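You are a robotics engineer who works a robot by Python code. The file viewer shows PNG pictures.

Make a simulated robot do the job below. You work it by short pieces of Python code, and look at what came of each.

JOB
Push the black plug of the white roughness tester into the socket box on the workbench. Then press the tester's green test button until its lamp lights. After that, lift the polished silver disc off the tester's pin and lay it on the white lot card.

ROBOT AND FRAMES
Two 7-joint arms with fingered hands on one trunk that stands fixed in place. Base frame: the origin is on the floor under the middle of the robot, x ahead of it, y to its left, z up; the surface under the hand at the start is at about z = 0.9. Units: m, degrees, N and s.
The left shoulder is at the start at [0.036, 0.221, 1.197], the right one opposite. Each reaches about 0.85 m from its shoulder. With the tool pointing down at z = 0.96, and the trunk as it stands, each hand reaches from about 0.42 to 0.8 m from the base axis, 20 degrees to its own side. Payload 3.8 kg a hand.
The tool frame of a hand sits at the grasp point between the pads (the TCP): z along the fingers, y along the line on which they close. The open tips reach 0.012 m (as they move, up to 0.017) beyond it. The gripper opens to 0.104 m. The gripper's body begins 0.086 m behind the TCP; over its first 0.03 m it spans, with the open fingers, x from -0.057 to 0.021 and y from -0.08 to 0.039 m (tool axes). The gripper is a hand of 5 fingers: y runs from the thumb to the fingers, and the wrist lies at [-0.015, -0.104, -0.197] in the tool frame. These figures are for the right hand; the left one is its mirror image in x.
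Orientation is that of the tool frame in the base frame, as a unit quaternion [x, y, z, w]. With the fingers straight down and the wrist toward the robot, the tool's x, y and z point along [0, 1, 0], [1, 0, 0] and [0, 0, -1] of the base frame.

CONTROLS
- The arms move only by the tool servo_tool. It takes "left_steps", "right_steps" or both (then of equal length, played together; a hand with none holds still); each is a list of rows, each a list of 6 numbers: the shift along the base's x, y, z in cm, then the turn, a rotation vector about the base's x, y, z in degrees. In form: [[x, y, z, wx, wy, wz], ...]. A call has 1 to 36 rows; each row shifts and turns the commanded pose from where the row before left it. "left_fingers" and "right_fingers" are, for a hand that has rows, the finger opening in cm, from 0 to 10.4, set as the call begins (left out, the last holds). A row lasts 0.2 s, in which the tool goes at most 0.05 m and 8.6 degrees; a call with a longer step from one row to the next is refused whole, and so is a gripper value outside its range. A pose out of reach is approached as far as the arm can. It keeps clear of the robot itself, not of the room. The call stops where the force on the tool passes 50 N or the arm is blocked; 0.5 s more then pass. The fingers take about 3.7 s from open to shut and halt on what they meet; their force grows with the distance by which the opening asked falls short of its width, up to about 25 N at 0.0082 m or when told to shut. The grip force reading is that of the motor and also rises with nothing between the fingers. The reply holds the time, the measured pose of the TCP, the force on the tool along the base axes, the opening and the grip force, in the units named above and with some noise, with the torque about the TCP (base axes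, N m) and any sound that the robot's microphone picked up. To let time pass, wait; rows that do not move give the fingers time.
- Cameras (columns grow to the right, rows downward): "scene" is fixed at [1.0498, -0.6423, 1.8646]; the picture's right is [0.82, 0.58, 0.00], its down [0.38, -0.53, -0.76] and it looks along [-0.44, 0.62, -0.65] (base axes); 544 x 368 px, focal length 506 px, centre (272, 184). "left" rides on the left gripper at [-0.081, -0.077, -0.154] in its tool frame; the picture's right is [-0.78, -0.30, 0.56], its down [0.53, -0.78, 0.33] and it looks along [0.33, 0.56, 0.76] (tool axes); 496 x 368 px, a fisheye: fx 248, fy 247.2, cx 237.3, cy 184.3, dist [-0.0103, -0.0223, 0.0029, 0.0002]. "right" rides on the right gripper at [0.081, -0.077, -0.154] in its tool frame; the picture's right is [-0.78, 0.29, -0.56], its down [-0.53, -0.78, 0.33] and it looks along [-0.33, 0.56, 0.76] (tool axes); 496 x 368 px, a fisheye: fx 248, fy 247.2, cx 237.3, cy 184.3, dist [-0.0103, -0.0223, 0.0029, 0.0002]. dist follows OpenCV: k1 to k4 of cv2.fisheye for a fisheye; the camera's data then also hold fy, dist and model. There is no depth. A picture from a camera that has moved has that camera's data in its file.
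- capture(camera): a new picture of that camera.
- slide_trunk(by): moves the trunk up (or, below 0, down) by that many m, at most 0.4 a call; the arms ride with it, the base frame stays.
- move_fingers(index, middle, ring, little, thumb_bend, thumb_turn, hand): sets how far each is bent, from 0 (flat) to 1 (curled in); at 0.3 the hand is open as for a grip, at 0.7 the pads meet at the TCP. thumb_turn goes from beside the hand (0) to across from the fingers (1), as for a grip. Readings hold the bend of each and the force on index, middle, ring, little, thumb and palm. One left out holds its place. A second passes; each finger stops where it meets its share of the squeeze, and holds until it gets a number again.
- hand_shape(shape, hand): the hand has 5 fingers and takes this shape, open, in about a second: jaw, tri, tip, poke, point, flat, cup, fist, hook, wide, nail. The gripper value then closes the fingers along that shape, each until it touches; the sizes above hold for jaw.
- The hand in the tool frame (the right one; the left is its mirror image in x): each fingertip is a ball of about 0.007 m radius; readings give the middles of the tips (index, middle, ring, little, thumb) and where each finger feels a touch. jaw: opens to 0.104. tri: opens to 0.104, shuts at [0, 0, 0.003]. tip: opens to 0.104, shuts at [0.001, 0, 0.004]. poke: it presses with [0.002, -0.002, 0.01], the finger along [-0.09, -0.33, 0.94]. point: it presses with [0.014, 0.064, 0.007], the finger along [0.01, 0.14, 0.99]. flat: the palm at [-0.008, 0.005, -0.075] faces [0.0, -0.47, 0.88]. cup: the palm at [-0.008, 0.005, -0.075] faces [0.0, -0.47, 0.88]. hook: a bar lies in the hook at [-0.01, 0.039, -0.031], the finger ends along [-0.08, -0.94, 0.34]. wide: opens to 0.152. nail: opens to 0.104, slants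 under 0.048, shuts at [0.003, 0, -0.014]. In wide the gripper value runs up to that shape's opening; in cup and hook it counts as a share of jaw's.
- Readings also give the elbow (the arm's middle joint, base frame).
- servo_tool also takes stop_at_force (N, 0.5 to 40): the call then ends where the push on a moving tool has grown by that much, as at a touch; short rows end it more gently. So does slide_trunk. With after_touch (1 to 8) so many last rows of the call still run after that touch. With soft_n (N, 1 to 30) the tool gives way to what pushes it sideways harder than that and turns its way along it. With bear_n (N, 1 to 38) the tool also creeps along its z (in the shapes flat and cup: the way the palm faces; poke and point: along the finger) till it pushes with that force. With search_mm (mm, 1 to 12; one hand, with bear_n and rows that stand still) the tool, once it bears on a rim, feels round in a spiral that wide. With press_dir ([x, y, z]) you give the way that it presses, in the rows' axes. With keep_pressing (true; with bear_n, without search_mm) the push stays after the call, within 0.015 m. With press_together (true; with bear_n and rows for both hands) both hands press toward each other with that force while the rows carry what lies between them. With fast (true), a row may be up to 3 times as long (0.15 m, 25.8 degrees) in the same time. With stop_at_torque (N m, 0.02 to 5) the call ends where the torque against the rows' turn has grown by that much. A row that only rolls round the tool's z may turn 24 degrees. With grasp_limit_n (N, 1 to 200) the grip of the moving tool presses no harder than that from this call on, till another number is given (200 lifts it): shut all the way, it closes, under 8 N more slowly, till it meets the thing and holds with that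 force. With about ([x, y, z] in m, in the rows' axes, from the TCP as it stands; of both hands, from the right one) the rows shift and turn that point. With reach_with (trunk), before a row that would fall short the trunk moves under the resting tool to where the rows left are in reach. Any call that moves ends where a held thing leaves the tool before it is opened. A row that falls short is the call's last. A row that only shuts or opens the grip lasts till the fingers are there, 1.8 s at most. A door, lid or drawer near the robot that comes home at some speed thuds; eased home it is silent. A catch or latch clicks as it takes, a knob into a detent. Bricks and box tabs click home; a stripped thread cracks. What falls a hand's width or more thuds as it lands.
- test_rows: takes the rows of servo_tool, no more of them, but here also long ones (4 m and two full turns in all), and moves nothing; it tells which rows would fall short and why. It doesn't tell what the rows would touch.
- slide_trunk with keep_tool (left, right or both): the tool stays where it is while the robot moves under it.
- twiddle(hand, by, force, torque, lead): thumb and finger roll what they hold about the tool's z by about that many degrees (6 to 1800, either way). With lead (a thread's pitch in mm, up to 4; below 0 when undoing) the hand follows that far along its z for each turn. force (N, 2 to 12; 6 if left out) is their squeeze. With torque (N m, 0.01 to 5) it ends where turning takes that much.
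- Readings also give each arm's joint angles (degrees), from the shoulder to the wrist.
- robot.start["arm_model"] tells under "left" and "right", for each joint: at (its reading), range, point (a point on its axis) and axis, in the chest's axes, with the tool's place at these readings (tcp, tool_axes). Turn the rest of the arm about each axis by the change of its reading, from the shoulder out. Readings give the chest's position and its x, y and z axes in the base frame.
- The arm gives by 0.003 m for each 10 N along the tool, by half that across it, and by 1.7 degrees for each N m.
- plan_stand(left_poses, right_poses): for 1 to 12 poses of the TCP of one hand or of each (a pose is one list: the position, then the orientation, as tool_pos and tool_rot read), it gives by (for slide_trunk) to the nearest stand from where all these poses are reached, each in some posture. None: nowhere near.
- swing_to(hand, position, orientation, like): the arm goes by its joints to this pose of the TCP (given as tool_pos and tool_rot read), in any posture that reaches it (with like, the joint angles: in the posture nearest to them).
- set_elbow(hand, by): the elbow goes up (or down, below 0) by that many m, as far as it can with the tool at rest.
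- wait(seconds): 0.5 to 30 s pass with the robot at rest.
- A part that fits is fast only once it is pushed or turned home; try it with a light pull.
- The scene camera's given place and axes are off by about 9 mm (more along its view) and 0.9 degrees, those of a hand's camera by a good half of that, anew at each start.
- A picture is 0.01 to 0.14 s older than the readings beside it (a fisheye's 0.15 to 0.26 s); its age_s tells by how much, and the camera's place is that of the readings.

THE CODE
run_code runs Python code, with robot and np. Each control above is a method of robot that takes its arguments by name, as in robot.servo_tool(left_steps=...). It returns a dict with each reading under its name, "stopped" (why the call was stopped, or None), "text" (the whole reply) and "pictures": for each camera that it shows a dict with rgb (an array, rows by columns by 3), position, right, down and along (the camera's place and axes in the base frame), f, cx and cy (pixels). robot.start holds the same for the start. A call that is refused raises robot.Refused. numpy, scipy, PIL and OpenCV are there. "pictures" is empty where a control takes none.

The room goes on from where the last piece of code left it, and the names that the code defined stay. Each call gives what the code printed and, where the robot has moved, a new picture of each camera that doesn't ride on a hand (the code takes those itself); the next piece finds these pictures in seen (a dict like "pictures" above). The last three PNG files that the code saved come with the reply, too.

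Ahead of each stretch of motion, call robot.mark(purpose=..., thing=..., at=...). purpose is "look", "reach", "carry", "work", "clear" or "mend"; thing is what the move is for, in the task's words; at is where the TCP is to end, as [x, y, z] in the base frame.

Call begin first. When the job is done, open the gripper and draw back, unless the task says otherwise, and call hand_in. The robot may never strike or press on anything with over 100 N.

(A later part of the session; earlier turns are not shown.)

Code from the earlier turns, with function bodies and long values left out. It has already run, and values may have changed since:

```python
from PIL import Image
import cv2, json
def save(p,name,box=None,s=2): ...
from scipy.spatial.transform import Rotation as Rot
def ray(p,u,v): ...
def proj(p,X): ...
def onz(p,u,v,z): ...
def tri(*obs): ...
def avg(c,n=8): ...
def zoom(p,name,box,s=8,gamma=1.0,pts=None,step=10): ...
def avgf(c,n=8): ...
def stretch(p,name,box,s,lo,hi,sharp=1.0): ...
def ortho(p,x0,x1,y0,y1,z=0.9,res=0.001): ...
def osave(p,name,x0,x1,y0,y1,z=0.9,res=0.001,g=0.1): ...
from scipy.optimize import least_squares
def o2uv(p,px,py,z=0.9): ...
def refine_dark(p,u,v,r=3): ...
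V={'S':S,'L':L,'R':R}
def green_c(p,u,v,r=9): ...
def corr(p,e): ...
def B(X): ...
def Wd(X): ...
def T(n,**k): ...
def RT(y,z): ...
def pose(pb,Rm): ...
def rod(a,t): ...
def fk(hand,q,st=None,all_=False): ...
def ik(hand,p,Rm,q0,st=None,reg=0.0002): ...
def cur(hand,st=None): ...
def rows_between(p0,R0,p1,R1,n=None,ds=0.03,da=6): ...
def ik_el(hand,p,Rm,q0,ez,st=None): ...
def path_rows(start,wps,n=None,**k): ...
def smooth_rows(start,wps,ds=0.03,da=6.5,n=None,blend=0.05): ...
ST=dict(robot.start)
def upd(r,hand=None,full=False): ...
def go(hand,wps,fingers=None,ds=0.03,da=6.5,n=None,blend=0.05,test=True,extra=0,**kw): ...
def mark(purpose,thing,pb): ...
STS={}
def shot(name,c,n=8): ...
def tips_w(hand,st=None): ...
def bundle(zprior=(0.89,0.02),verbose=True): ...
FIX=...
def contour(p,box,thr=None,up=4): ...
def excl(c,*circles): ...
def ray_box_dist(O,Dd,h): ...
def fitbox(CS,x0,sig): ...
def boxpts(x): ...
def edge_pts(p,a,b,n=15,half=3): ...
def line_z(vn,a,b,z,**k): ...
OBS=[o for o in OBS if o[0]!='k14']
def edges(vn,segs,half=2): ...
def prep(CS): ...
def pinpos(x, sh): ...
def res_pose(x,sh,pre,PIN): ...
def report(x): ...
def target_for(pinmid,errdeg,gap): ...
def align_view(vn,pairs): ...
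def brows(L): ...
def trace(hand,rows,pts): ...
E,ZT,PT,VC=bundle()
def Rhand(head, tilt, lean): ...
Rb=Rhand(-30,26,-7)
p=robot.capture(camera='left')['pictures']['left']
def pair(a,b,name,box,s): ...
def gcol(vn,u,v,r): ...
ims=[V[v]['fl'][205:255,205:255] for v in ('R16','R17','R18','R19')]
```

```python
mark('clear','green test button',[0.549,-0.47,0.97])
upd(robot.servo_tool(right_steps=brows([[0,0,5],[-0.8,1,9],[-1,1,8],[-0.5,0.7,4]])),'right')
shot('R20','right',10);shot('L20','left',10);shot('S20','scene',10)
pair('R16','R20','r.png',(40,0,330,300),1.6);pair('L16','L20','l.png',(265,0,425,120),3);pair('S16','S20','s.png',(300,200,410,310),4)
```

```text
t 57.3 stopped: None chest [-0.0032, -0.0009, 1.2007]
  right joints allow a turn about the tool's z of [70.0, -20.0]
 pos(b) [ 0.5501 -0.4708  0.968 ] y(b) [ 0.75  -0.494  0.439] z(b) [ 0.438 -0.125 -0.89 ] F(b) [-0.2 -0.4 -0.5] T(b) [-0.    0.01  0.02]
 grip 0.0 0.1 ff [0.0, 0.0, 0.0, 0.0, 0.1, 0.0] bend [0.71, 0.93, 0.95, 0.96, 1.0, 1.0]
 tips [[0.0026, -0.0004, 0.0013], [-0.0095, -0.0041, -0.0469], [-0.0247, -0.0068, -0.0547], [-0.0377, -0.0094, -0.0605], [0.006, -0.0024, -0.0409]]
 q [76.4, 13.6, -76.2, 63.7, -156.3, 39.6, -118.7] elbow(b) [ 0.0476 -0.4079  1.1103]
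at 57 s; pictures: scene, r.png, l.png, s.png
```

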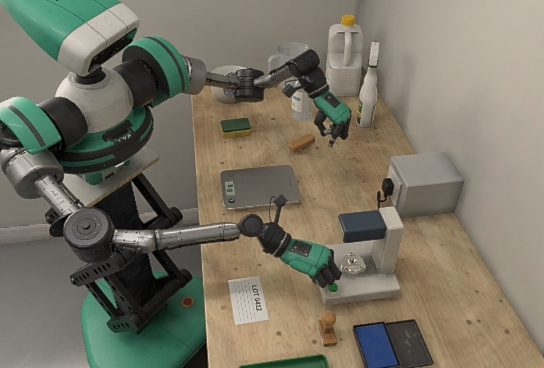

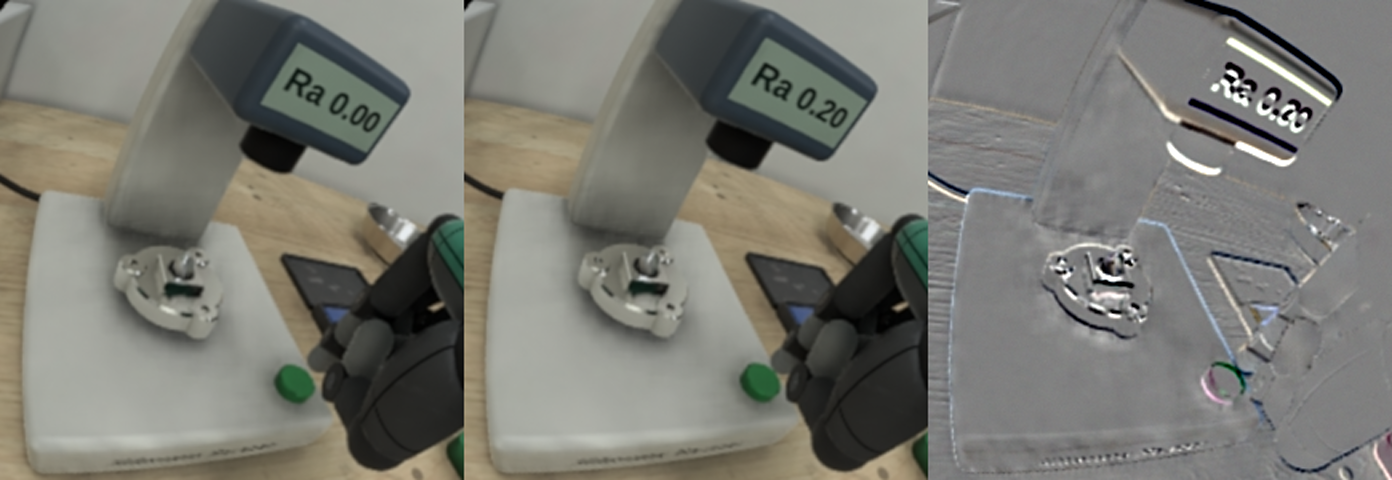

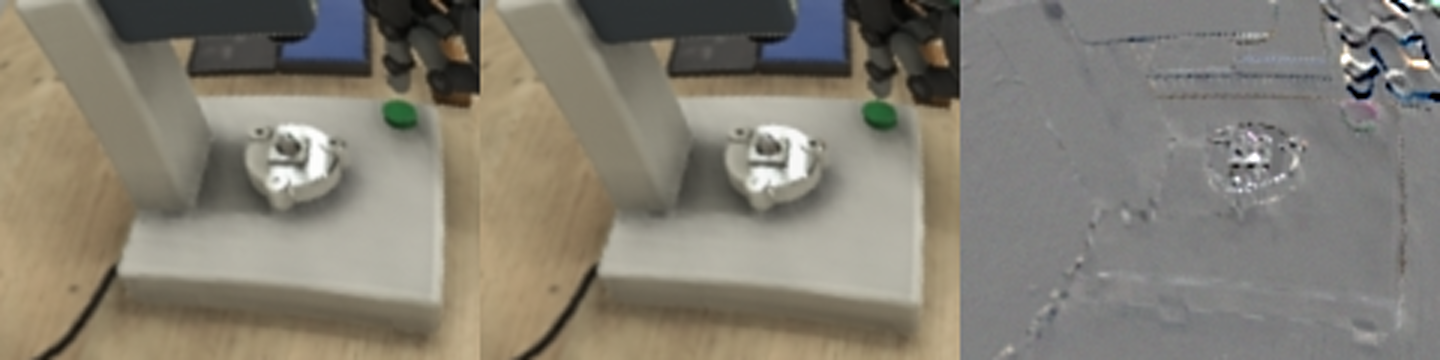

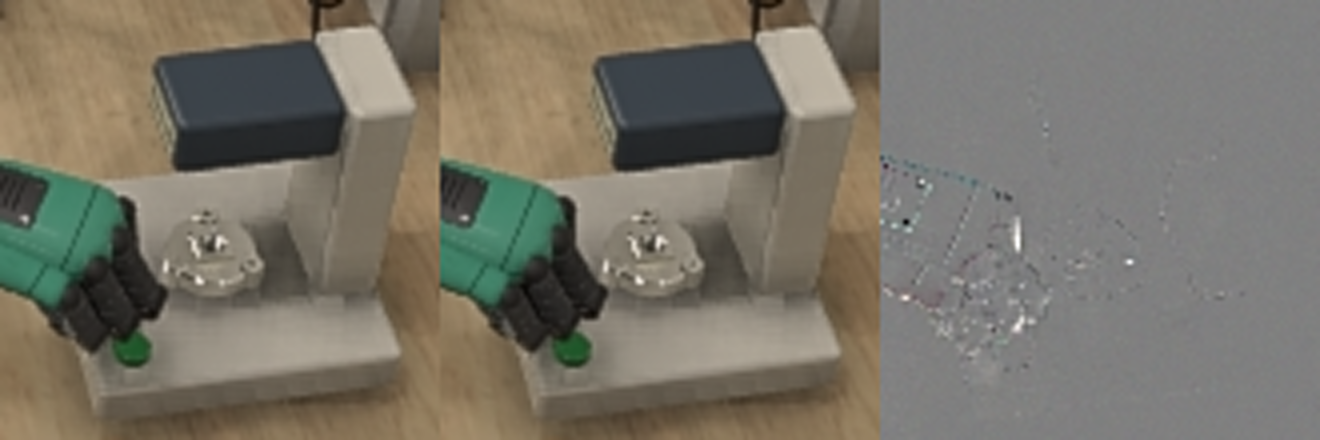

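```python
OBS.append(('button','R16',*green_c(V['R16'],223.5,239.5,18),0.7))
for k,uv in {'k2':(300.5,296.5),'k1':(315.5,357.5),'k11':(200.5,123)}.items():
    print(k,proj(VC['R16'],PT[k])); OBS.append((k,'R16',*refine_dark(V['R16'],*uv),0.6))
FIX.append(('R16',tips_w('right',STS['R16'])[0],240,223.8,1.0))
E,ZT,PT,VC=bundle()
l1=T('lug1',S=(351,253),R16=(123,163.5),L15=(356,59.3))
l2=T('lug2',S=(362.8,266),R16=(163.3,158.2),L15=(350.5,43.4))
l3=T('lug3',R16=(167.7,192.3),L15=(376.3,47.5))
c=B((l1+l2+l3)/3); print(c,[(np.linalg.norm((B(l)-c)[:2]).round(4),np.degrees(np.arctan2(*(B(l)-c)[1::-1])).round(1)) for l in (l1,l2,l3)])
T('hole',R16=(152.7,167.5),L15=(360,47.7),S=(352.3,260))
T('lens bot',R16=(206,99),R17=(220,71),L15=(360.5,9))
zoom(VC['R17'],'r.png',(105,125,195,205),12,1.1,step=5)
zoom(VC['R16'],'r2.png',(102,140,192,220),12,1.1,step=5)
zoom(VC['L15'],'l.png',(338,32,388,78),20,1.3,step=5)
```

```text
k2 [299.1029 297.2249]
k1 [313.3931 358.5899]
k11 [199.7914 123.7583]
z 0.8982896223014537 rms 0.25947821286714007
[[ 0.17 -8.93 12.47  0.43 -0.68 -0.71]
 [-4.53 -1.6  -5.97 -0.43  0.12  0.11]
 [-3.86  1.57 -2.09 -0.62 -0.55  0.28]]
k7 L4 [ 0.0163 -1.1604]
k2 R16 [0.6123 1.5345]
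k1 R16 [-0.8522 -1.0612]
fix L1 [1.1 0.8]; fix L1 [0.5 1.3]; fix L1 [ 0.1 -0.8]; fix S1 [-0.5  0.3]; fix S1 [-0.5  0.3]; fix S1 [ 0.2 -0.1]; fix S1 [0.4 0.5]; fix S1 [-0.2 -0.1]; fix R [ 0.1 -0. ]; fix R [ 0.2 -0.6]; fix R16 [-0.1 -1.5]; 
lug1 [0.7156 0.143  0.9531] bench [ 0.6175 -0.3889  0.9531] [1.2 0.6 0.7]
lug2 [0.7567 0.1248 0.9517] bench [ 0.6348 -0.4304  0.9517] [0.9 1.3 0.5]
lug3 [0.7161 0.0992 0.9548] bench [ 0.5877 -0.421   0.9548] [1.4 1.4]
[ 0.6133 -0.4134  0.9532] [(np.float64(0.0249), np.float64(80.4)), (np.float64(0.0273), np.float64(-38.3)), (np.float64(0.0267), np.float64(-163.5))]
hole [0.7299 0.1223 0.9567] bench [ 0.6136 -0.4137  0.9567] [0.7 0.4 1. ]
lens bot [0.7166 0.1073 1.0346] bench [ 0.5937 -0.4154  1.0346] [0.1 0.1 0.2]
at 57 s; pictures: r.png, r2.png, l.png
```

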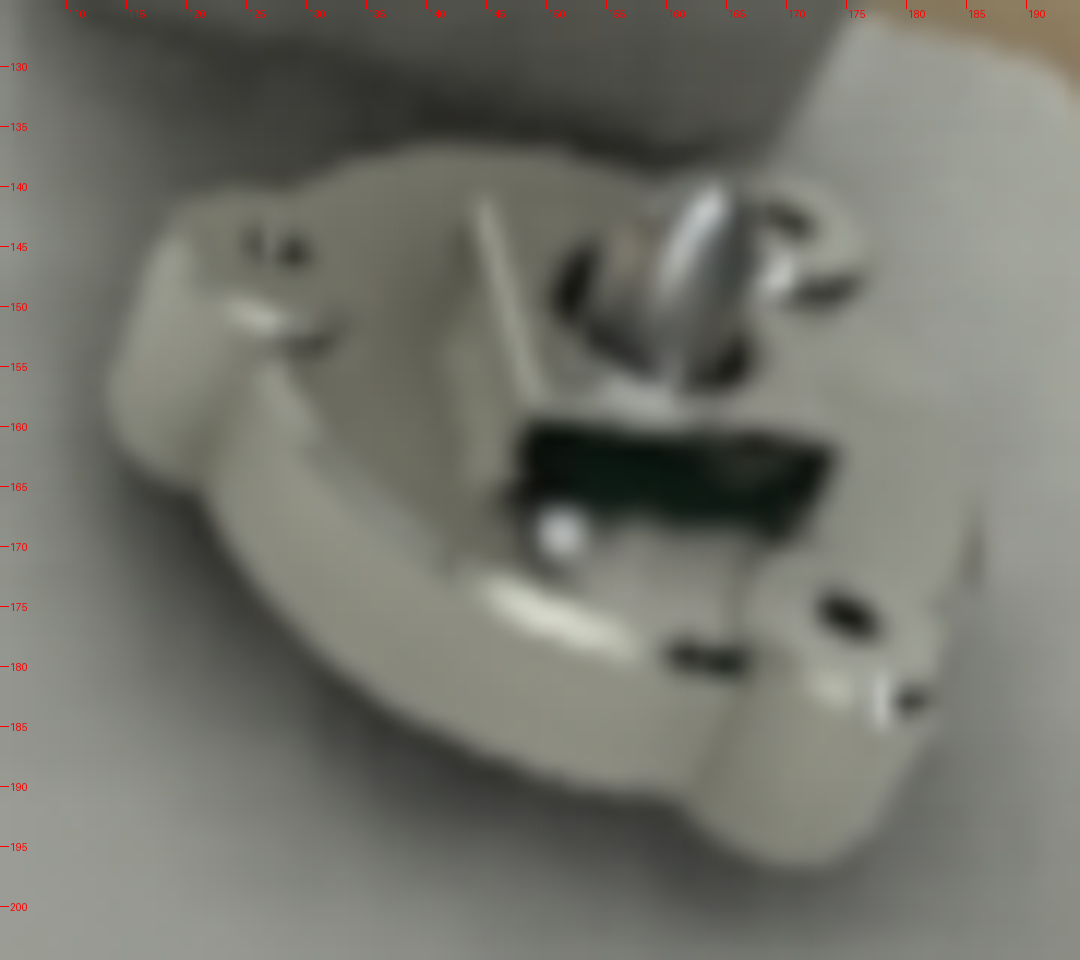

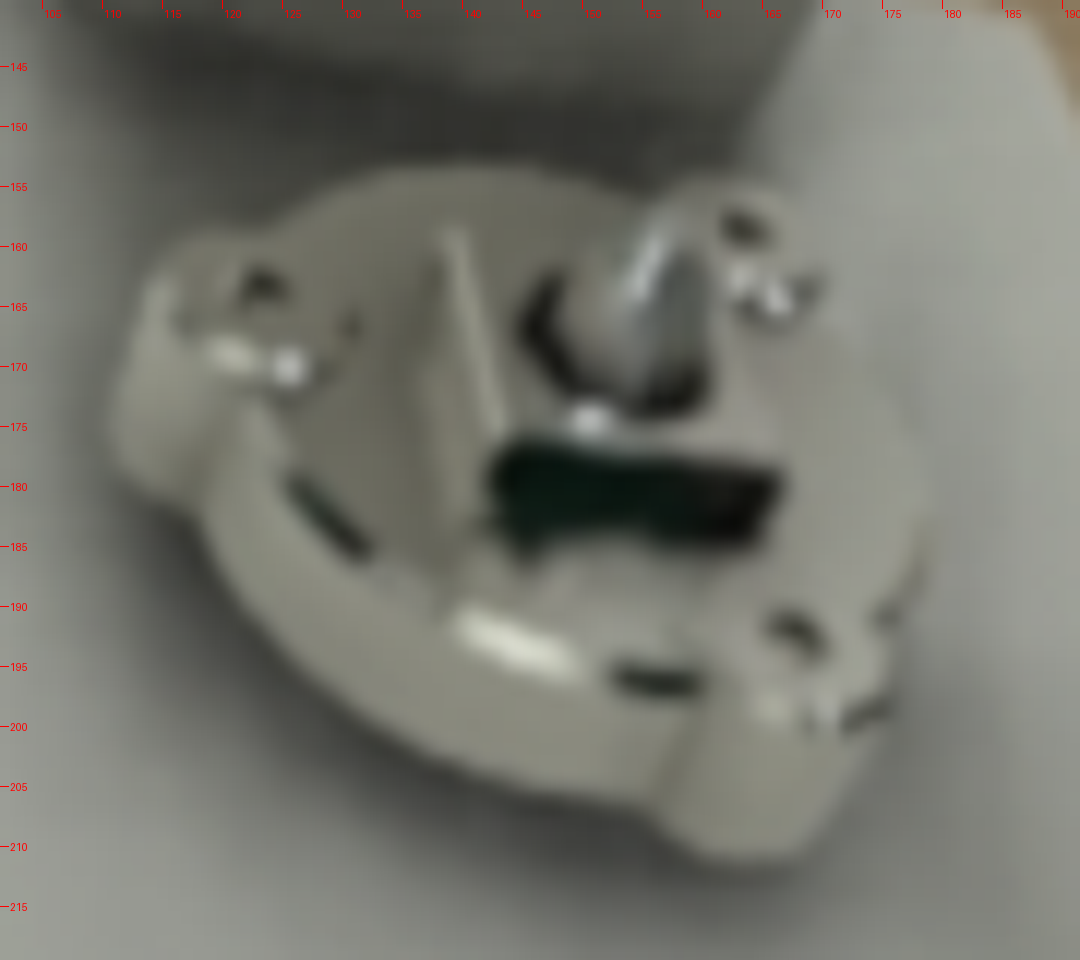

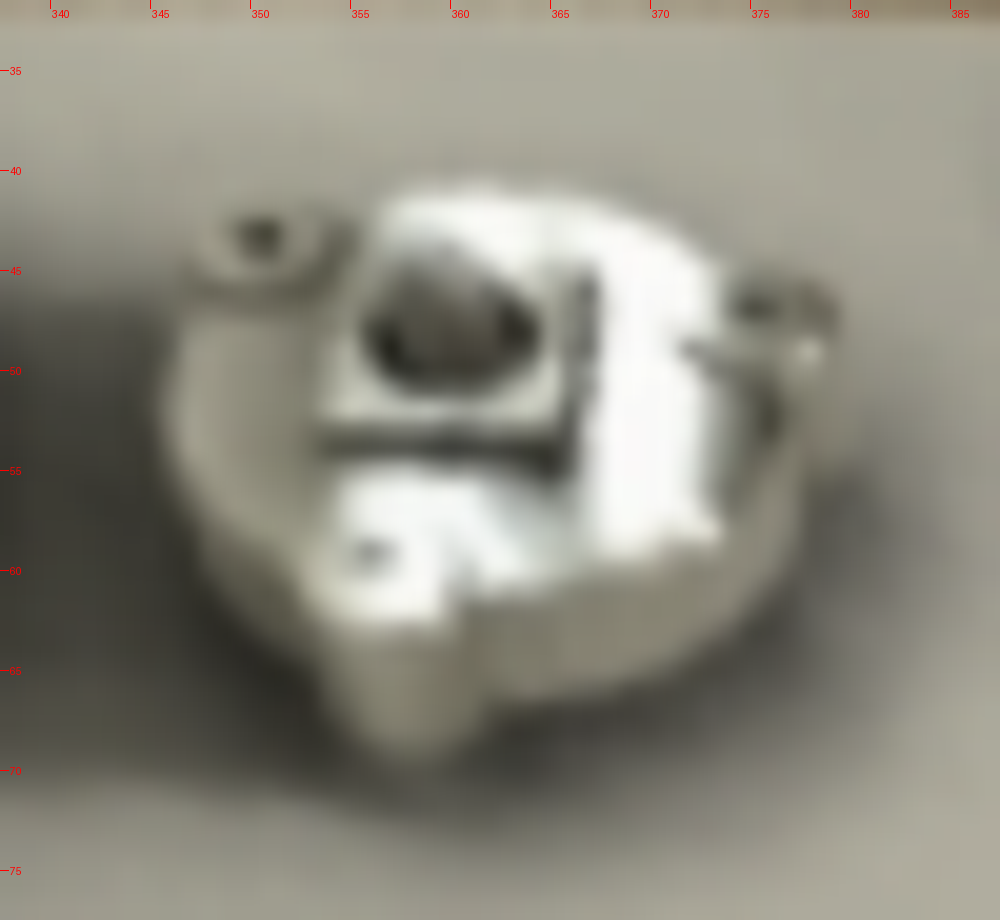

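```python
bot={'R16':[(118.5,184.5),(123.5,192),(130,198.5),(137,202.7),(145,205.5),(153,206.8)],'R17':[(122,168),(127,175.5),(133,181.5),(141,186.7),(150,190),(158,191.3)],'L15':[(349,61.8),(352,64.3),(364,66.7),(369,65.7),(373,63.7),(376,60.5)],'S':[(346,271.5),(350,273.6),(354,273.9),(358,272.7)]}
top={'R16':[(126,157),(132,154),(140,152.7),(147,153.3),(153,155)],'R17':[(131,139),(137,136.8),(144,136.2),(151,137),(157,138.7)],'L15':[(358,41.3),(362,40.8),(367,41.5),(371,43.3),(345.6,52)],'S':[(341,260),(344,256),(357,255),(361,258)]}
def f(x):
    r=[]
    for D_,z in ((bot,x[3]),(top,x[4])):
        for v in D_:
            for uv in D_[v]: r.append((np.linalg.norm(B(onz(VC[v],*uv,z))[:2]-x[:2])-x[2])*1000*(0.5 if v=='S' else 1))
    return r
s=least_squares(f,[0.6135,-0.4135,0.027,0.938,0.95],x_scale=.001); print(s.x,np.round(s.fun,1))
DC=s.x
for v,uv in [('R16',(156.7,157.5)),('R17',(164.5,139.5)),('L15',(359,43.3))]:
    zs=np.linspace(0.95,0.98,61); e=[np.linalg.norm(proj(VC[v],Wd([DC[0],DC[1],z]))-uv) for z in zs]; print('pin top',zs[np.argmin(e)],min(e))
T('base FL',S=(311,247.5),L15=(410,99.5),R16=(58,277))
T('base BL',L15=(303.5,91),R16=(66,120))
T('base BR',S=(399,288),R16=(187.5,141))
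T('col FL bot',L15=(329,69),R16=(108,140))
T('head FL bot',L15=(368,10.5),R16=(187,71))
T('head FL top',S=(338.5,214.5),R16=(226,11))
Xl=Wd([0.5937,-0.4154,1.0346]); print(np.linalg.norm(Xl-VC['R16']['position']))
T('lens bot c',R16=(206.5,98.5),L15=(360.5,9),R=(126,68))
```

```text
[ 0.6148 -0.4139  0.0259  0.9369  0.9506] [-0.2 -0.9 -0.6 -0.5 -0.4 -0.  -0.3 -0.5 -0.2  0.3  0.3  0.3  0.4  0.2  0.2  0.6  0.8  0.8 -0.2  0.3  0.1 -0.5  0.2  0.2  0.7  1.   1.  -0.3 -0.4
 -0.3 -0.1 -0.1 -1.  -0.3  0.   0.  -0.1  1.  -0.2 -1.  -1.2]
pin top 0.9675 0.6318188148036474
pin top 0.9664999999999999 0.8764573692112112
pin top 0.966 0.721903928070276
base FL [0.6172 0.1187 0.9308] bench [ 0.5294 -0.3388  0.9308] [0.9 1.1 1.4]
base BL [0.74   0.244  0.9304] bench [ 0.7047 -0.3324  0.9304] [0.2 0.2]
base BR [0.8491 0.1323 0.9326] bench [ 0.707  -0.4885  0.9326] [1.6 1.6]
col FL bot [0.7466 0.1847 0.9374] bench [ 0.6687 -0.3799  0.9374] [1.5 1.5]
head FL bot [0.685  0.1158 1.0508] bench [ 0.5766 -0.3875  1.0508] [0.7 0.7]
head FL top [0.684  0.1134 1.0863] bench [ 0.5742 -0.3886  1.0863] [1. 1.]
0.1577921118380915
lens bot c [0.7166 0.1078 1.0352] bench [ 0.594  -0.4151  1.0352] [0.7 0.7 1.2]
at 57 s; pictures: none, as the robot has not moved
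```

```python
def toolview(vn,hand):
    p=dict(VC[vn]); pp,Rm=cur(hand,STS[vn]); M=np.diag([-1,1,1.]) if hand=='right' else np.eye(3)
    p['position']=M@Rm.T@(p['position']-pp)
    for k in('right','down','along'): p[k]=M@Rm.T@p[k]
    return p
TV={'S15':toolview('S15','left'),'S16':toolview('S16','right'),'L18':toolview('L18','right'),'S14':toolview('S14','left'),'S13':toolview('S13','left')}
for k in TV: print(k,TV[k]['position']/np.linalg.norm(TV[k]['position']))
guess=[(0.009,-0.004,-0.047),(0.010,0.005,-0.028),(0.009,0.03,-0.021),(0.028,0.028,-0.027),(0.045,0.02,-0.04),(-0.013,0.03,-0.07),(-0.002,0.001,0.003)]
for k,n,r,s in (('S15','a.png',30,16),('S16','b.png',36,14),('L18','c.png',45,11)):
    uv=proj(TV[k],[0.015,0,-0.04]).astype(int); zoom(TV[k],n,(uv[0]-r,max(0,uv[1]-r),uv[0]+r,uv[1]+r),s,0.5,pts=proj(TV[k],np.array(guess)),step=5); print(k,proj(TV[k],np.array(guess)).round(1).tolist())
```

```text
S15 [-0.7391  0.3507 -0.575 ]
S16 [ 0.5234  0.4891 -0.6977]
L18 [-0.7126 -0.1809 -0.6779]
S14 [-0.4369 -0.672  -0.5979]
S13 [-0.3665 -0.7203 -0.5889]
S15 [[332.3, 125.7], [334.9, 132.6], [342.8, 138.0], [345.7, 132.6], [346.5, 124.6], [340.7, 126.3], [330.3, 143.8]]
S16 [[320.2, 267.5], [327.1, 273.4], [338.5, 275.4], [334.0, 280.7], [325.9, 283.2], [332.9, 252.9], [332.6, 277.8]]
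L18 [[411.4, 17.0], [404.0, 19.7], [391.3, 12.6], [398.2, 8.2], [408.0, 4.1], [392.2, -1.8], [397.3, 33.7]]
at 57 s; pictures: a.png, b.png, c.png
```

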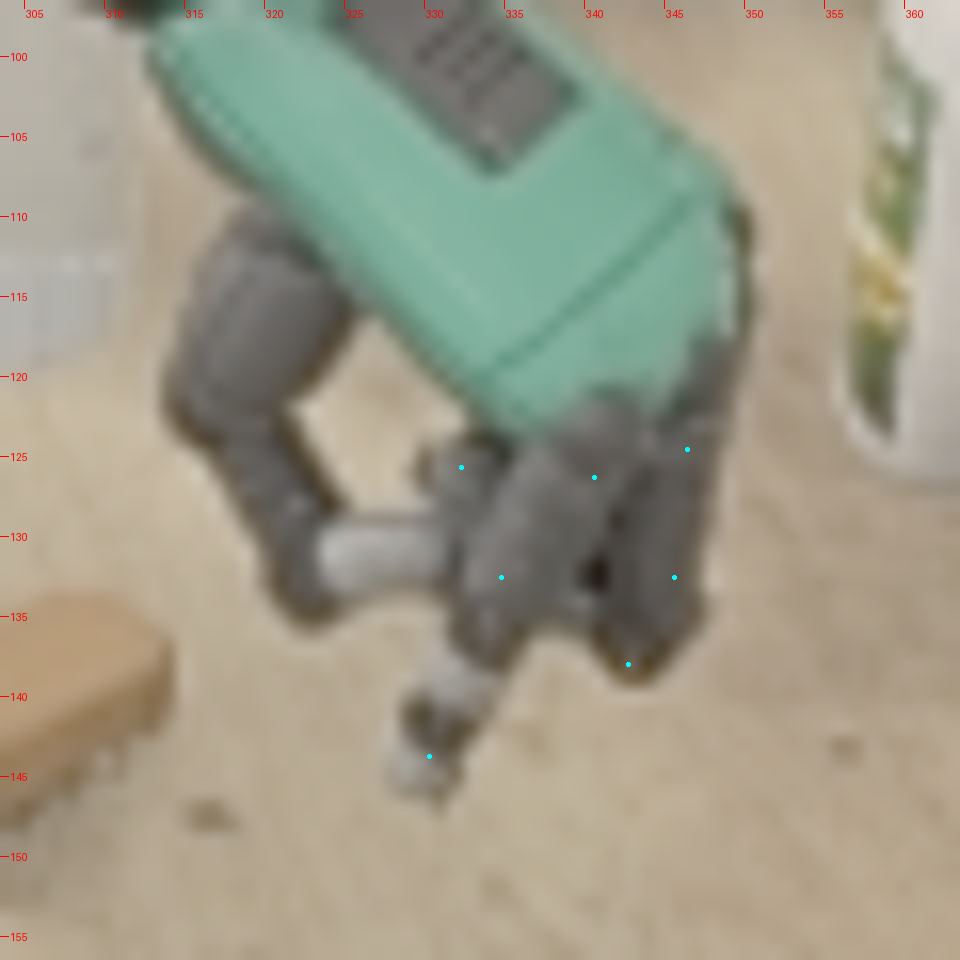

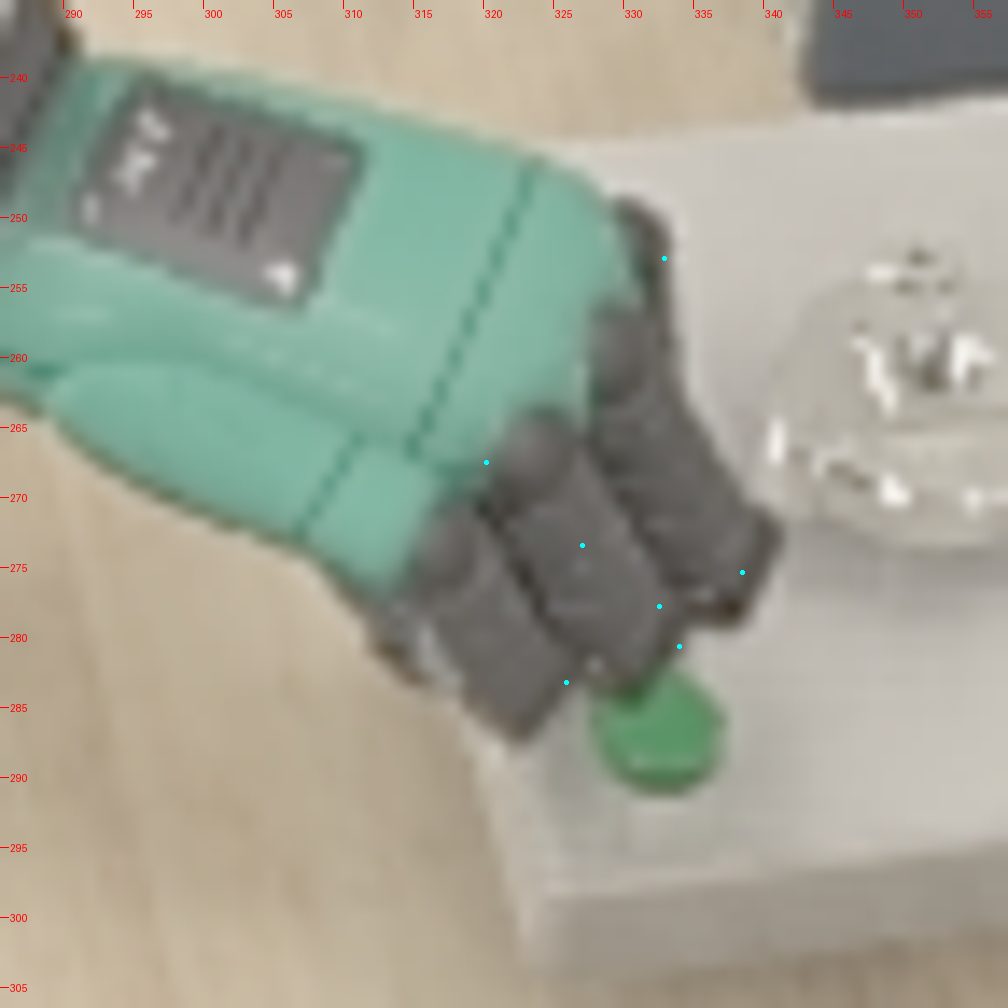

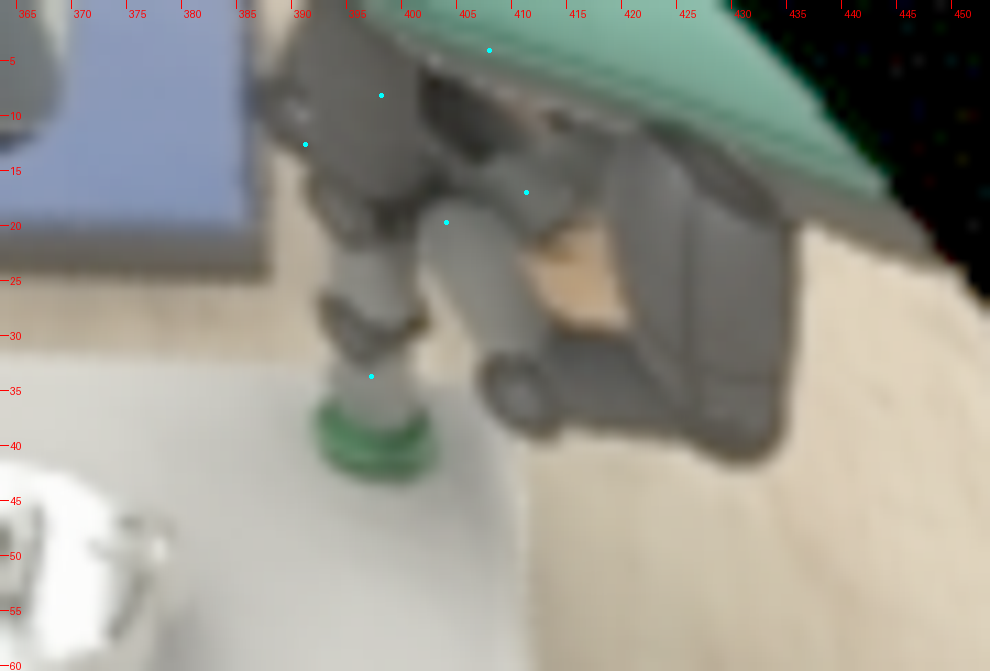

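```python
def onx(p,u,v,x):
    o,d=ray(p,u,v); return o+d*(x-o[0])/d[0]
mp=tri((TV['S15'],343.3,135.8),(TV['S16'],336,273.5),(TV['L18'],390.5,9.5)); print('mid PIP',mp)
print('idx MCP',tri((TV['S15'],340,121.5),(TV['S16'],328,252.5)))
for x in (0.026,0.029): print('ring PIP',onx(TV['S16'],329.5,279.5,x),'MCP',onx(TV['S16'],321,266.5,x))
for x in (0.042,0.046): print('little PIP',onx(TV['S16'],321.5,282.5,x),'MCP',onx(TV['S16'],315,273,x))
print('mid DIP',onx(TV['S15'],336,132,0.009),onx(TV['L18'],403,15,0.009))
print('idx PIP open',onx(toolview('L13','left'),213,160,-0.018),onx(toolview('L1','left'),208,163,-0.011))
print('thumb base',tri((TV['S15'],318.5,118),(TV['L18'],427.5,30)))
```

```text
mid PIP (array([ 0.009 ,  0.0304, -0.0284]), array([0.3, 3.1, 3. ]))
idx MCP (array([-0.0068,  0.0238, -0.0789]), array([0.1, 0.1]))
ring PIP [ 0.026   0.0166 -0.028 ] MCP [ 0.026   0.0157 -0.0722]
ring PIP [ 0.029   0.0195 -0.032 ] MCP [ 0.029   0.0185 -0.076 ]
little PIP [ 0.042   0.0071 -0.0378] MCP [ 0.042   0.0061 -0.0702]
little PIP [ 0.046   0.011  -0.0433] MCP [ 0.046   0.01   -0.0754]
mid DIP [ 0.009   0.0086 -0.0319] [ 0.009   0.0098 -0.0365]
idx PIP open [-0.018   0.0378 -0.0431] [-0.011   0.0426 -0.0389]
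thumb base (array([-0.0071, -0.0389, -0.0651]), array([1.4, 1.4]))
at 57 s; pictures: none, as the robot has not moved
```

```python
def chain(*nodes,n=8):
    out=[]
    for a,b in zip(nodes[:-1],nodes[1:]): out+=list(np.linspace(a,b,n))
    return out
HM=np.array(chain((0.009,0.028,-0.08,.011),(0.009,0.030,-0.028,.0105),(0.009,0.009,-0.033,.009),(0.009,-0.004,-0.047,.008))
+chain((0.027,0.017,-0.074,.011),(0.027,0.018,-0.030,.0105),(0.026,-0.001,-0.04,.009))
+chain((0.045,-0.04,-0.13,.013),(0.045,0.008,-0.073,.013),(0.043,0.008,-0.039,.0105),(0.04,-0.006,-0.047,.009))
+chain((-0.009,-0.04,-0.16,.013),(-0.009,0.024,-0.079,.013),(-0.007,0.043,-0.037,.011),(-0.004,0.044,-0.013,.009))
+chain((0,-0.046,-0.015,.01),(-0.003,-0.05,-0.05,.015),(-0.006,-0.047,-0.075,.017),(-0.003,-0.04,-0.11,.017))
+chain((0.015,-0.075,-0.158,.04),(0.015,-0.137,-0.241,.05))+chain((-0.02,-0.10,-0.19,.012),(-0.085,-0.083,-0.163,.022)))
YB=Rot.from_rotvec([0,0,1.2],degrees=True).as_matrix(); D0=np.array([0.6145,-0.4138,0])
def sdbox(Q,lo,hi):
    c=(np.array(lo)+hi)/2;h=(np.array(hi)-lo)/2;q=np.abs(Q-c)-h; return np.linalg.norm(np.maximum(q,0),axis=1)+np.minimum(q.max(1),0)
def sdcyl(Q,c,r,z0,z1):
    q=np.c_[np.hypot(Q[:,0]-c[0],Q[:,1]-c[1])-r,np.abs(Q[:,2]-(z0+z1)/2)-(z1-z0)/2]; return np.linalg.norm(np.maximum(q,0),axis=1)+np.minimum(q.max(1),0)
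def clear(pb,Rm):
    Q=(B(HM[:,:3]@Rm.T)+pb-D0)@YB; r=HM[:,3]
    d={'base':sdbox(Q,(-.086,-.081,.898),(.092,.081,.9315)),'head':sdbox(Q,(-.042,-.031,1.049),(.06,.031,1.088)),'lens':sdcyl(Q,(-.02,0),.012,1.034,1.05),'col':sdbox(Q,(.055,-.035,.93),(.092,.035,1.088)),'disc':np.minimum(sdcyl(Q,(0,0),.026,.936,.951),sdcyl(Q,(.004,.026),.0065,.936,.9535)),'table':Q[:,2]-0.898}
    return {k:round(float((v-r).min()*1000),1) for k,v in d.items()}
for hd in (-10,-5):
  for be in (38,42,46,50):
    Rm=Rhand(hd,0,be); pb=D0+[0,0,0.9435]-B(Rm@[-0.0005,0,0.003])
    print(hd,be,clear(pb,Rm),clear(pb+[0,0,0.036],Rm))
Rd=Rhand(-6,0,46); pd=D0+[0,0,0.9435]-B(Rd@[-0.0005,0,0.003])
CARD=B(np.mean([PT['kc%d'%i] for i in (1,2,3,4)],0)); print('card',CARD)
for hd in (-6,-25,-45):
    Rc=Rhand(hd,0,46)
    print(robot.plan_stand(left_poses=[pose(pd,Rd),pose(CARD+[0,0,0.01],Rc)])['text'])
```

```text
-10 38 {'base': 7.8, 'head': 17.3, 'lens': 33.0, 'col': -2.0, 'disc': 4.2, 'table': 41.3} {'base': 43.8, 'head': -7.1, 'lens': 20.8, 'col': -2.0, 'disc': 29.0, 'table': 77.3}
-10 42 {'base': 3.6, 'head': 24.0, 'lens': 37.9, 'col': -2.4, 'disc': 2.4, 'table': 37.1} {'base': 39.6, 'head': -1.9, 'lens': 23.5, 'col': -2.4, 'disc': 26.6, 'table': 73.1}
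-10 46 {'base': -0.6, 'head': 30.3, 'lens': 43.0, 'col': -2.9, 'disc': 0.8, 'table': 32.9} {'base': 35.4, 'head': 3.3, 'lens': 26.3, 'col': -2.9, 'disc': 24.2, 'table': 68.9}
-10 50 {'base': -4.8, 'head': 36.7, 'lens': 48.0, 'col': -3.3, 'disc': -0.6, 'table': 28.7} {'base': 31.2, 'head': 8.6, 'lens': 29.1, 'col': -3.3, 'disc': 21.7, 'table': 64.7}
-5 38 {'base': 7.8, 'head': 18.4, 'lens': 31.6, 'col': -0.9, 'disc': 3.6, 'table': 41.3} {'base': 43.8, 'head': -5.0, 'lens': 19.3, 'col': -0.9, 'disc': 28.3, 'table': 77.3}
-5 42 {'base': 3.6, 'head': 25.2, 'lens': 36.6, 'col': -1.1, 'disc': 1.7, 'table': 37.1} {'base': 39.6, 'head': 0.3, 'lens': 22.2, 'col': -1.1, 'disc': 25.8, 'table': 73.1}
-5 46 {'base': -0.6, 'head': 31.6, 'lens': 41.6, 'col': -1.4, 'disc': -0.1, 'table': 32.9} {'base': 35.4, 'head': 5.6, 'lens': 25.0, 'col': -1.4, 'disc': 23.3, 'table': 68.9}
-5 50 {'base': -4.8, 'head': 38.1, 'lens': 46.6, 'col': -1.6, 'disc': -1.7, 'table': 28.7} {'base': 31.2, 'head': 10.8, 'lens': 27.8, 'col': -1.6, 'disc': 20.8, 'table': 64.7}
card [ 0.3588 -0.4506  0.8983]
by: -0.2
by: -0.2
by: -0.2
at 57 s; pictures: scene
```

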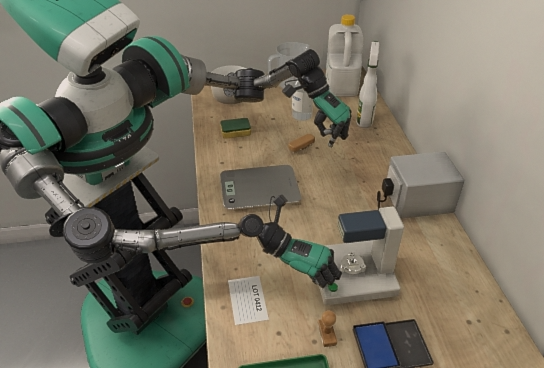

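```python
t1=toolview('S1','left'); l1v=toolview('L1','left')
print('PIP',tri((t1,359,171.5),(l1v,208,163)),'outer',onx(t1,362,173,-0.012),'DIP',tri((t1,355.7,176.5),(l1v,229,180)),onx(t1,358.5,177,-0.012))
def dpose(hd,be,ctr):
    Rm=Rhand(hd,0,be); return np.array(ctr)-B(Rm@[-0.0005,0,0.003]),Rm
G=D0+[0,0,0.9445]
print(robot.plan_stand(left_poses=[pose(*dpose(-6,41,G))])['text'])
q=np.array(ST['left_joint angles'])
for nm,(pb,Rm) in [('pre',dpose(-6,44,G+[0,0.08,0.035])),('g',dpose(-6,41,G)),('out',dpose(-6,47,G+[0,0.07,0.036])),('c1',dpose(-25,40,CARD+[0,0,0.01])),('c2',dpose(-45,40,CARD+[0,0,0.01]))]:
    q,e=ik('left',Wd(pb),Rm,q); pts=fk('left',q,None,True)[2]; print(nm,q.round(0),round(e,2),'elb',B(pts[3]).round(3),'j6',B(pts[5]).round(3))
for hd in (-6,-25,-45):
    w=[dpose(-6,44,G+[0,0.08,0.035]),dpose(-6,41,G),dpose(-6,47,G+[0,0.07,0.036]),dpose(hd,40,CARD+[0,0,0.01])]
    print(hd,robot.test_rows(left_steps=path_rows(cur('left'),[(Wd(p),Rm) for p,Rm in w],6),right_steps=rows_between(*cur('right'),Wd([0.33,-0.65,1.05]),Rb,4)+[[0.]*6]*20)['text'][:400])
```

```text
PIP (array([-0.0118,  0.043 , -0.0382]), array([1.1, 1.1])) outer [-0.012   0.054  -0.0255] DIP (array([-0.0102,  0.0409, -0.0083]), array([2., 2.])) [-0.012   0.0495 -0.0029]
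by: -0.1
pre [ 43.  32. -28.  92.  24. -61.  82.] 0.0 elb [0.404 0.115 1.011] j6 [ 0.526 -0.173  1.113]
g [ 55.  20. -39.  72.  19. -55.  84.] 0.0 elb [0.401 0.04  1.032] j6 [ 0.526 -0.261  1.085]
out [ 45.  33. -32.  91.  25. -56.  86.] 0.0 elb [0.409 0.118 1.018] j6 [ 0.527 -0.177  1.106]
c1 [ 42.  14. -51.  95.  10. -63.  90.] 0.0 elb [0.349 0.041 0.978] j6 [ 0.323 -0.279  1.052]
c2 [ 47.  19. -51.  89.  37. -51.  63.] 0.0 elb [0.376 0.048 0.999] j6 [ 0.384 -0.277  1.052]
-6 every row is in reach
left fingertips at the last pose, as now bent (base frame): [[0.571, -0.08, 0.909], [0.543, -0.05, 0.94], [0.53, -0.037, 0.937], [0.521, -0.028, 0.933], [0.553, -0.061, 0.945]]
right fingertips at the last pose, as now bent (base frame): [[0.685, -0.243, 1.049], [0.666, -0.265, 1.09], [0.663, -0.283, 1.094], [0.662, -0.296, 1.097], [0.665, -0.249, 1.087]]
-25 every row is in reach
left fingertips at the last pose, as now bent (base frame): [[0.571, -0.08, 0.909], [0.554, -0.042, 0.94], [0.545, -0.026, 0.937], [0.54, -0.015, 0.933], [0.56, -0.057, 0.945]]
right fingertips at the last pose, as now bent (base frame): [[0.685, -0.243, 1.049], [0.666, -0.265, 1.09], [0.663, -0.283, 1.094], [0.662, -0.296, 1.097], [0.665, -0.249, 1.087]]
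-45 every row is in reach
left fingertips at the last pose, as now bent (base frame): [[0.57, -0.081, 0.909], [0.567, -0.039, 0.94], [0.565, -0.021, 0.937], [0.564, -0.009, 0.933], [0.568, -0.054, 0.945]]
right fingertips at the last pose, as now bent (base frame): [[0.685, -0.243, 1.049], [0.666, -0.265, 1.09], [0.663, -0.283, 1.094], [0.662, -0.296, 1.097], [0.665, -0.249, 1.087]]
at 57 s; pictures: scene
```

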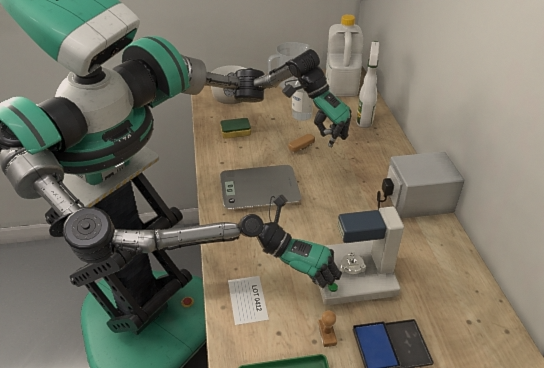

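```python
ppre,Rpre=dpose(-6,41,G+[-0.001,0.062,0.018])
mark('reach','polished silver disc',ppre)
upd(robot.hand_shape(shape='tip',hand='left'),'left')
rl=smooth_rows(cur('left'),[(Wd(ppre+[-0.003,0.045,0.025]),Rpre),(Wd(ppre),Rpre)],n=16)
rr=smooth_rows(cur('right'),[(Wd([0.50,-0.475,1.02]),Rb),(Wd([0.38,-0.63,1.03]),Rhand(-18,24,-5))],n=13)+[[0.]*6]*3
t=robot.test_rows(left_steps=rl,right_steps=rr)['text']; print(t[:300])
if t.startswith('every'):
    upd(robot.servo_tool(left_steps=rl,right_steps=rr,left_fingers=6.3),'left')
    p=shot('L21','left',12); shot('S21','scene',10); shot('R21','right',10)
    save(p,'l.png'); save(VC['R21'],'r.png'); zoom(VC['S21'],'s.png',(280,170,410,310),7,0.7)
```

```text
t 58.2 stopped: None chest [-0.0032, -0.0008, 1.2007]
 pos(b) [ 0.6211 -0.0978  1.0695] y(b) [ 0.751 -0.66  -0.006] z(b) [-0.01  -0.002 -1.   ] F(b) [ 0.3  0.4 -0.4] T(b) [-0.03  0.01  0.01]
 grip 0.0956 0.1 ff [0.0, 0.1, 0.0, 0.0, 0.0, 0.1] bend [0.32, 0.93, 0.95, 0.96, 0.35, 0.98]
 tips [[-0.0007, 0.0557, 0.0033], [0.0086, -0.0036, -0.0471], [0.0247, -0.0068, -0.0555], [0.0356, -0.0082, -0.0612], [0.0001, -0.0571, 0.0018]]
 q [41.7, 55.7, -8.9, 108.3, 53.9, -93.3, 22.1] elbow(b) [0.4319 0.224  1.0783]
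every row is in reach
left fingertips at the last pose, as now bent (base frame): [[0.732, 0.202, 0.962], [0.659, 0.197, 0.993], [0.646, 0.21, 0.99], [0.638, 0.218, 0.986], [0.64, 0.133, 0.962]]
right fingertips at the last pose, as now bent (base frame): [[0.707, -0.194, 1.029], [0.693, -0.218, 1.0
t 63.6 stopped: None chest [-0.0033, -0.001, 1.2011]
  left joints allow a turn about the tool's z of [50.0, -100.0]
  right joints allow a turn about the tool's z of [0.0, -50.0]
 pos(b) [ 0.6144 -0.349   0.9639] y(b) [ 0.994 -0.107 -0.001] z(b) [-0.071 -0.65  -0.757] F(b) [-0.2  0.2 -0.1] T(b) [-0.01 -0.   -0.02]
 grip 0.0637 0.1 ff [0.0, 0.0, 0.0, 0.1, 0.0, 0.0] bend [0.45, 0.93, 0.95, 0.96, 0.45, 1.0]
 tips [[-0.0005, 0.0388, 0.0044], [0.0086, -0.0036, -0.0471], [0.0247, -0.0068, -0.0555], [0.0356, -0.0082, -0.0612], [0.0002, -0.0389, 0.0024]]
 q [41.3, 19.6, -20.2, 87.4, 16.0, -64.2, 71.7] elbow(b) [0.3724 0.0692 0.9885]
at 64 s; pictures: scene, l.png, r.png, s.png
```

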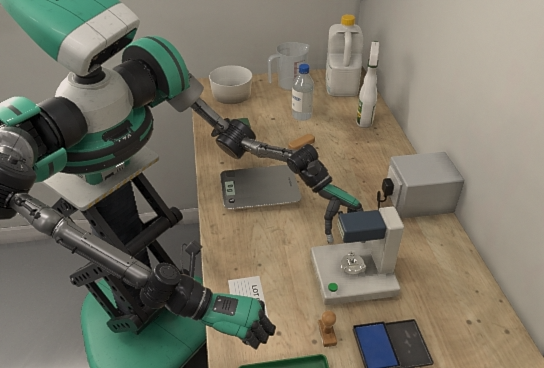

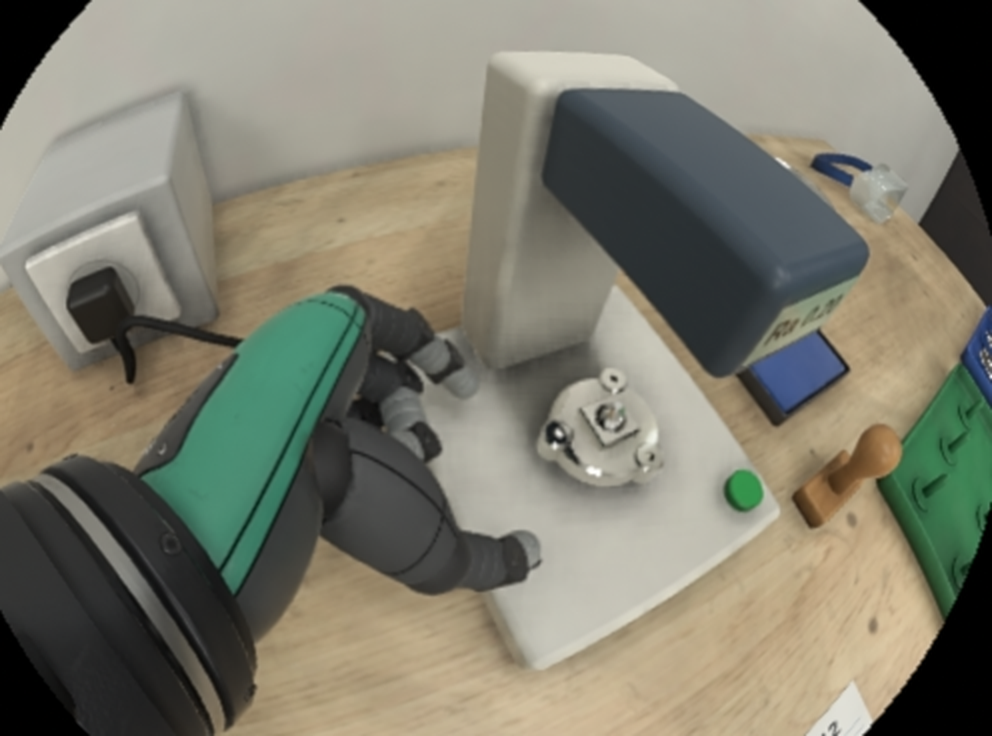

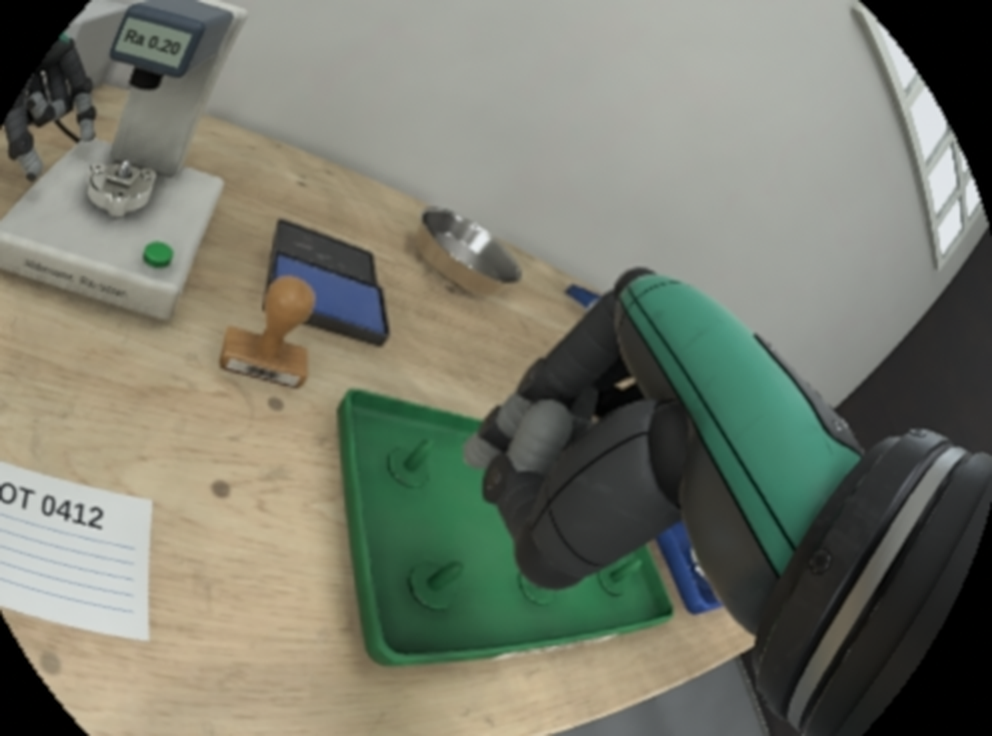

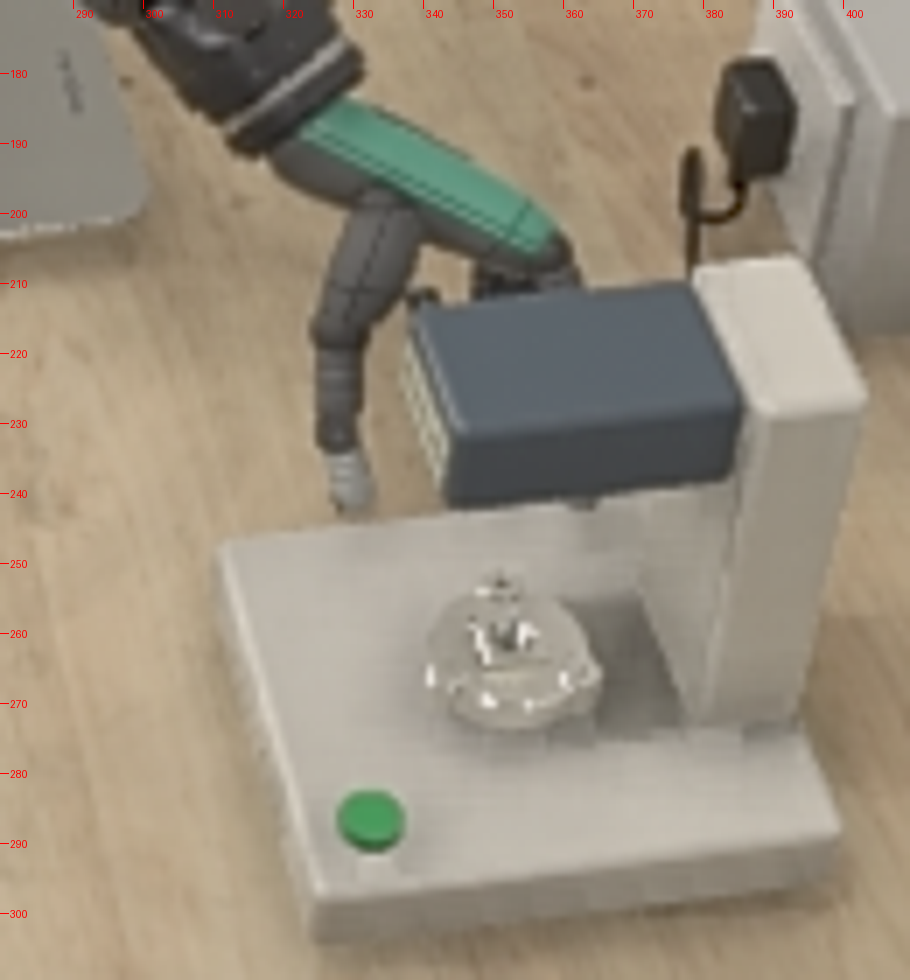

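```python
p=VC['L21']
def ring(c,r,z,n=36): return [Wd([c[0]+r*np.cos(t),c[1]+r*np.sin(t),z]) for t in np.linspace(0,2*np.pi,n)]
mod=ring(D0,0.026,0.9506)+ring(D0,0.026,0.9369,18)+[Wd(D0+[0,0,0.967]),l1,l2,l3,PT['button']]+list(tips_w('left'))
mod+=[Wd(D0+YB@[.055,y,0.9315]) for y in np.linspace(-.035,.035,8)]+[Wd(D0+YB@[x,0.031,1.049]) for x in np.linspace(-.042,.055,12)]
zoom(p,'l.png',(190,130,400,300),5,0.9,pts=proj(p,np.array(mod)))
zoom(VC['R21'],'r.png',(0,0,125,150),7,0.8,pts=proj(VC['R21'],np.array(mod)))
zoom(VC['S21'],'s.png',(195,90,335,220),7,0.7,pts=[proj(VC['S21'],ST['left_elbow'])])
```

```text
at 64 s; pictures: l.png, r.png, s.png
```

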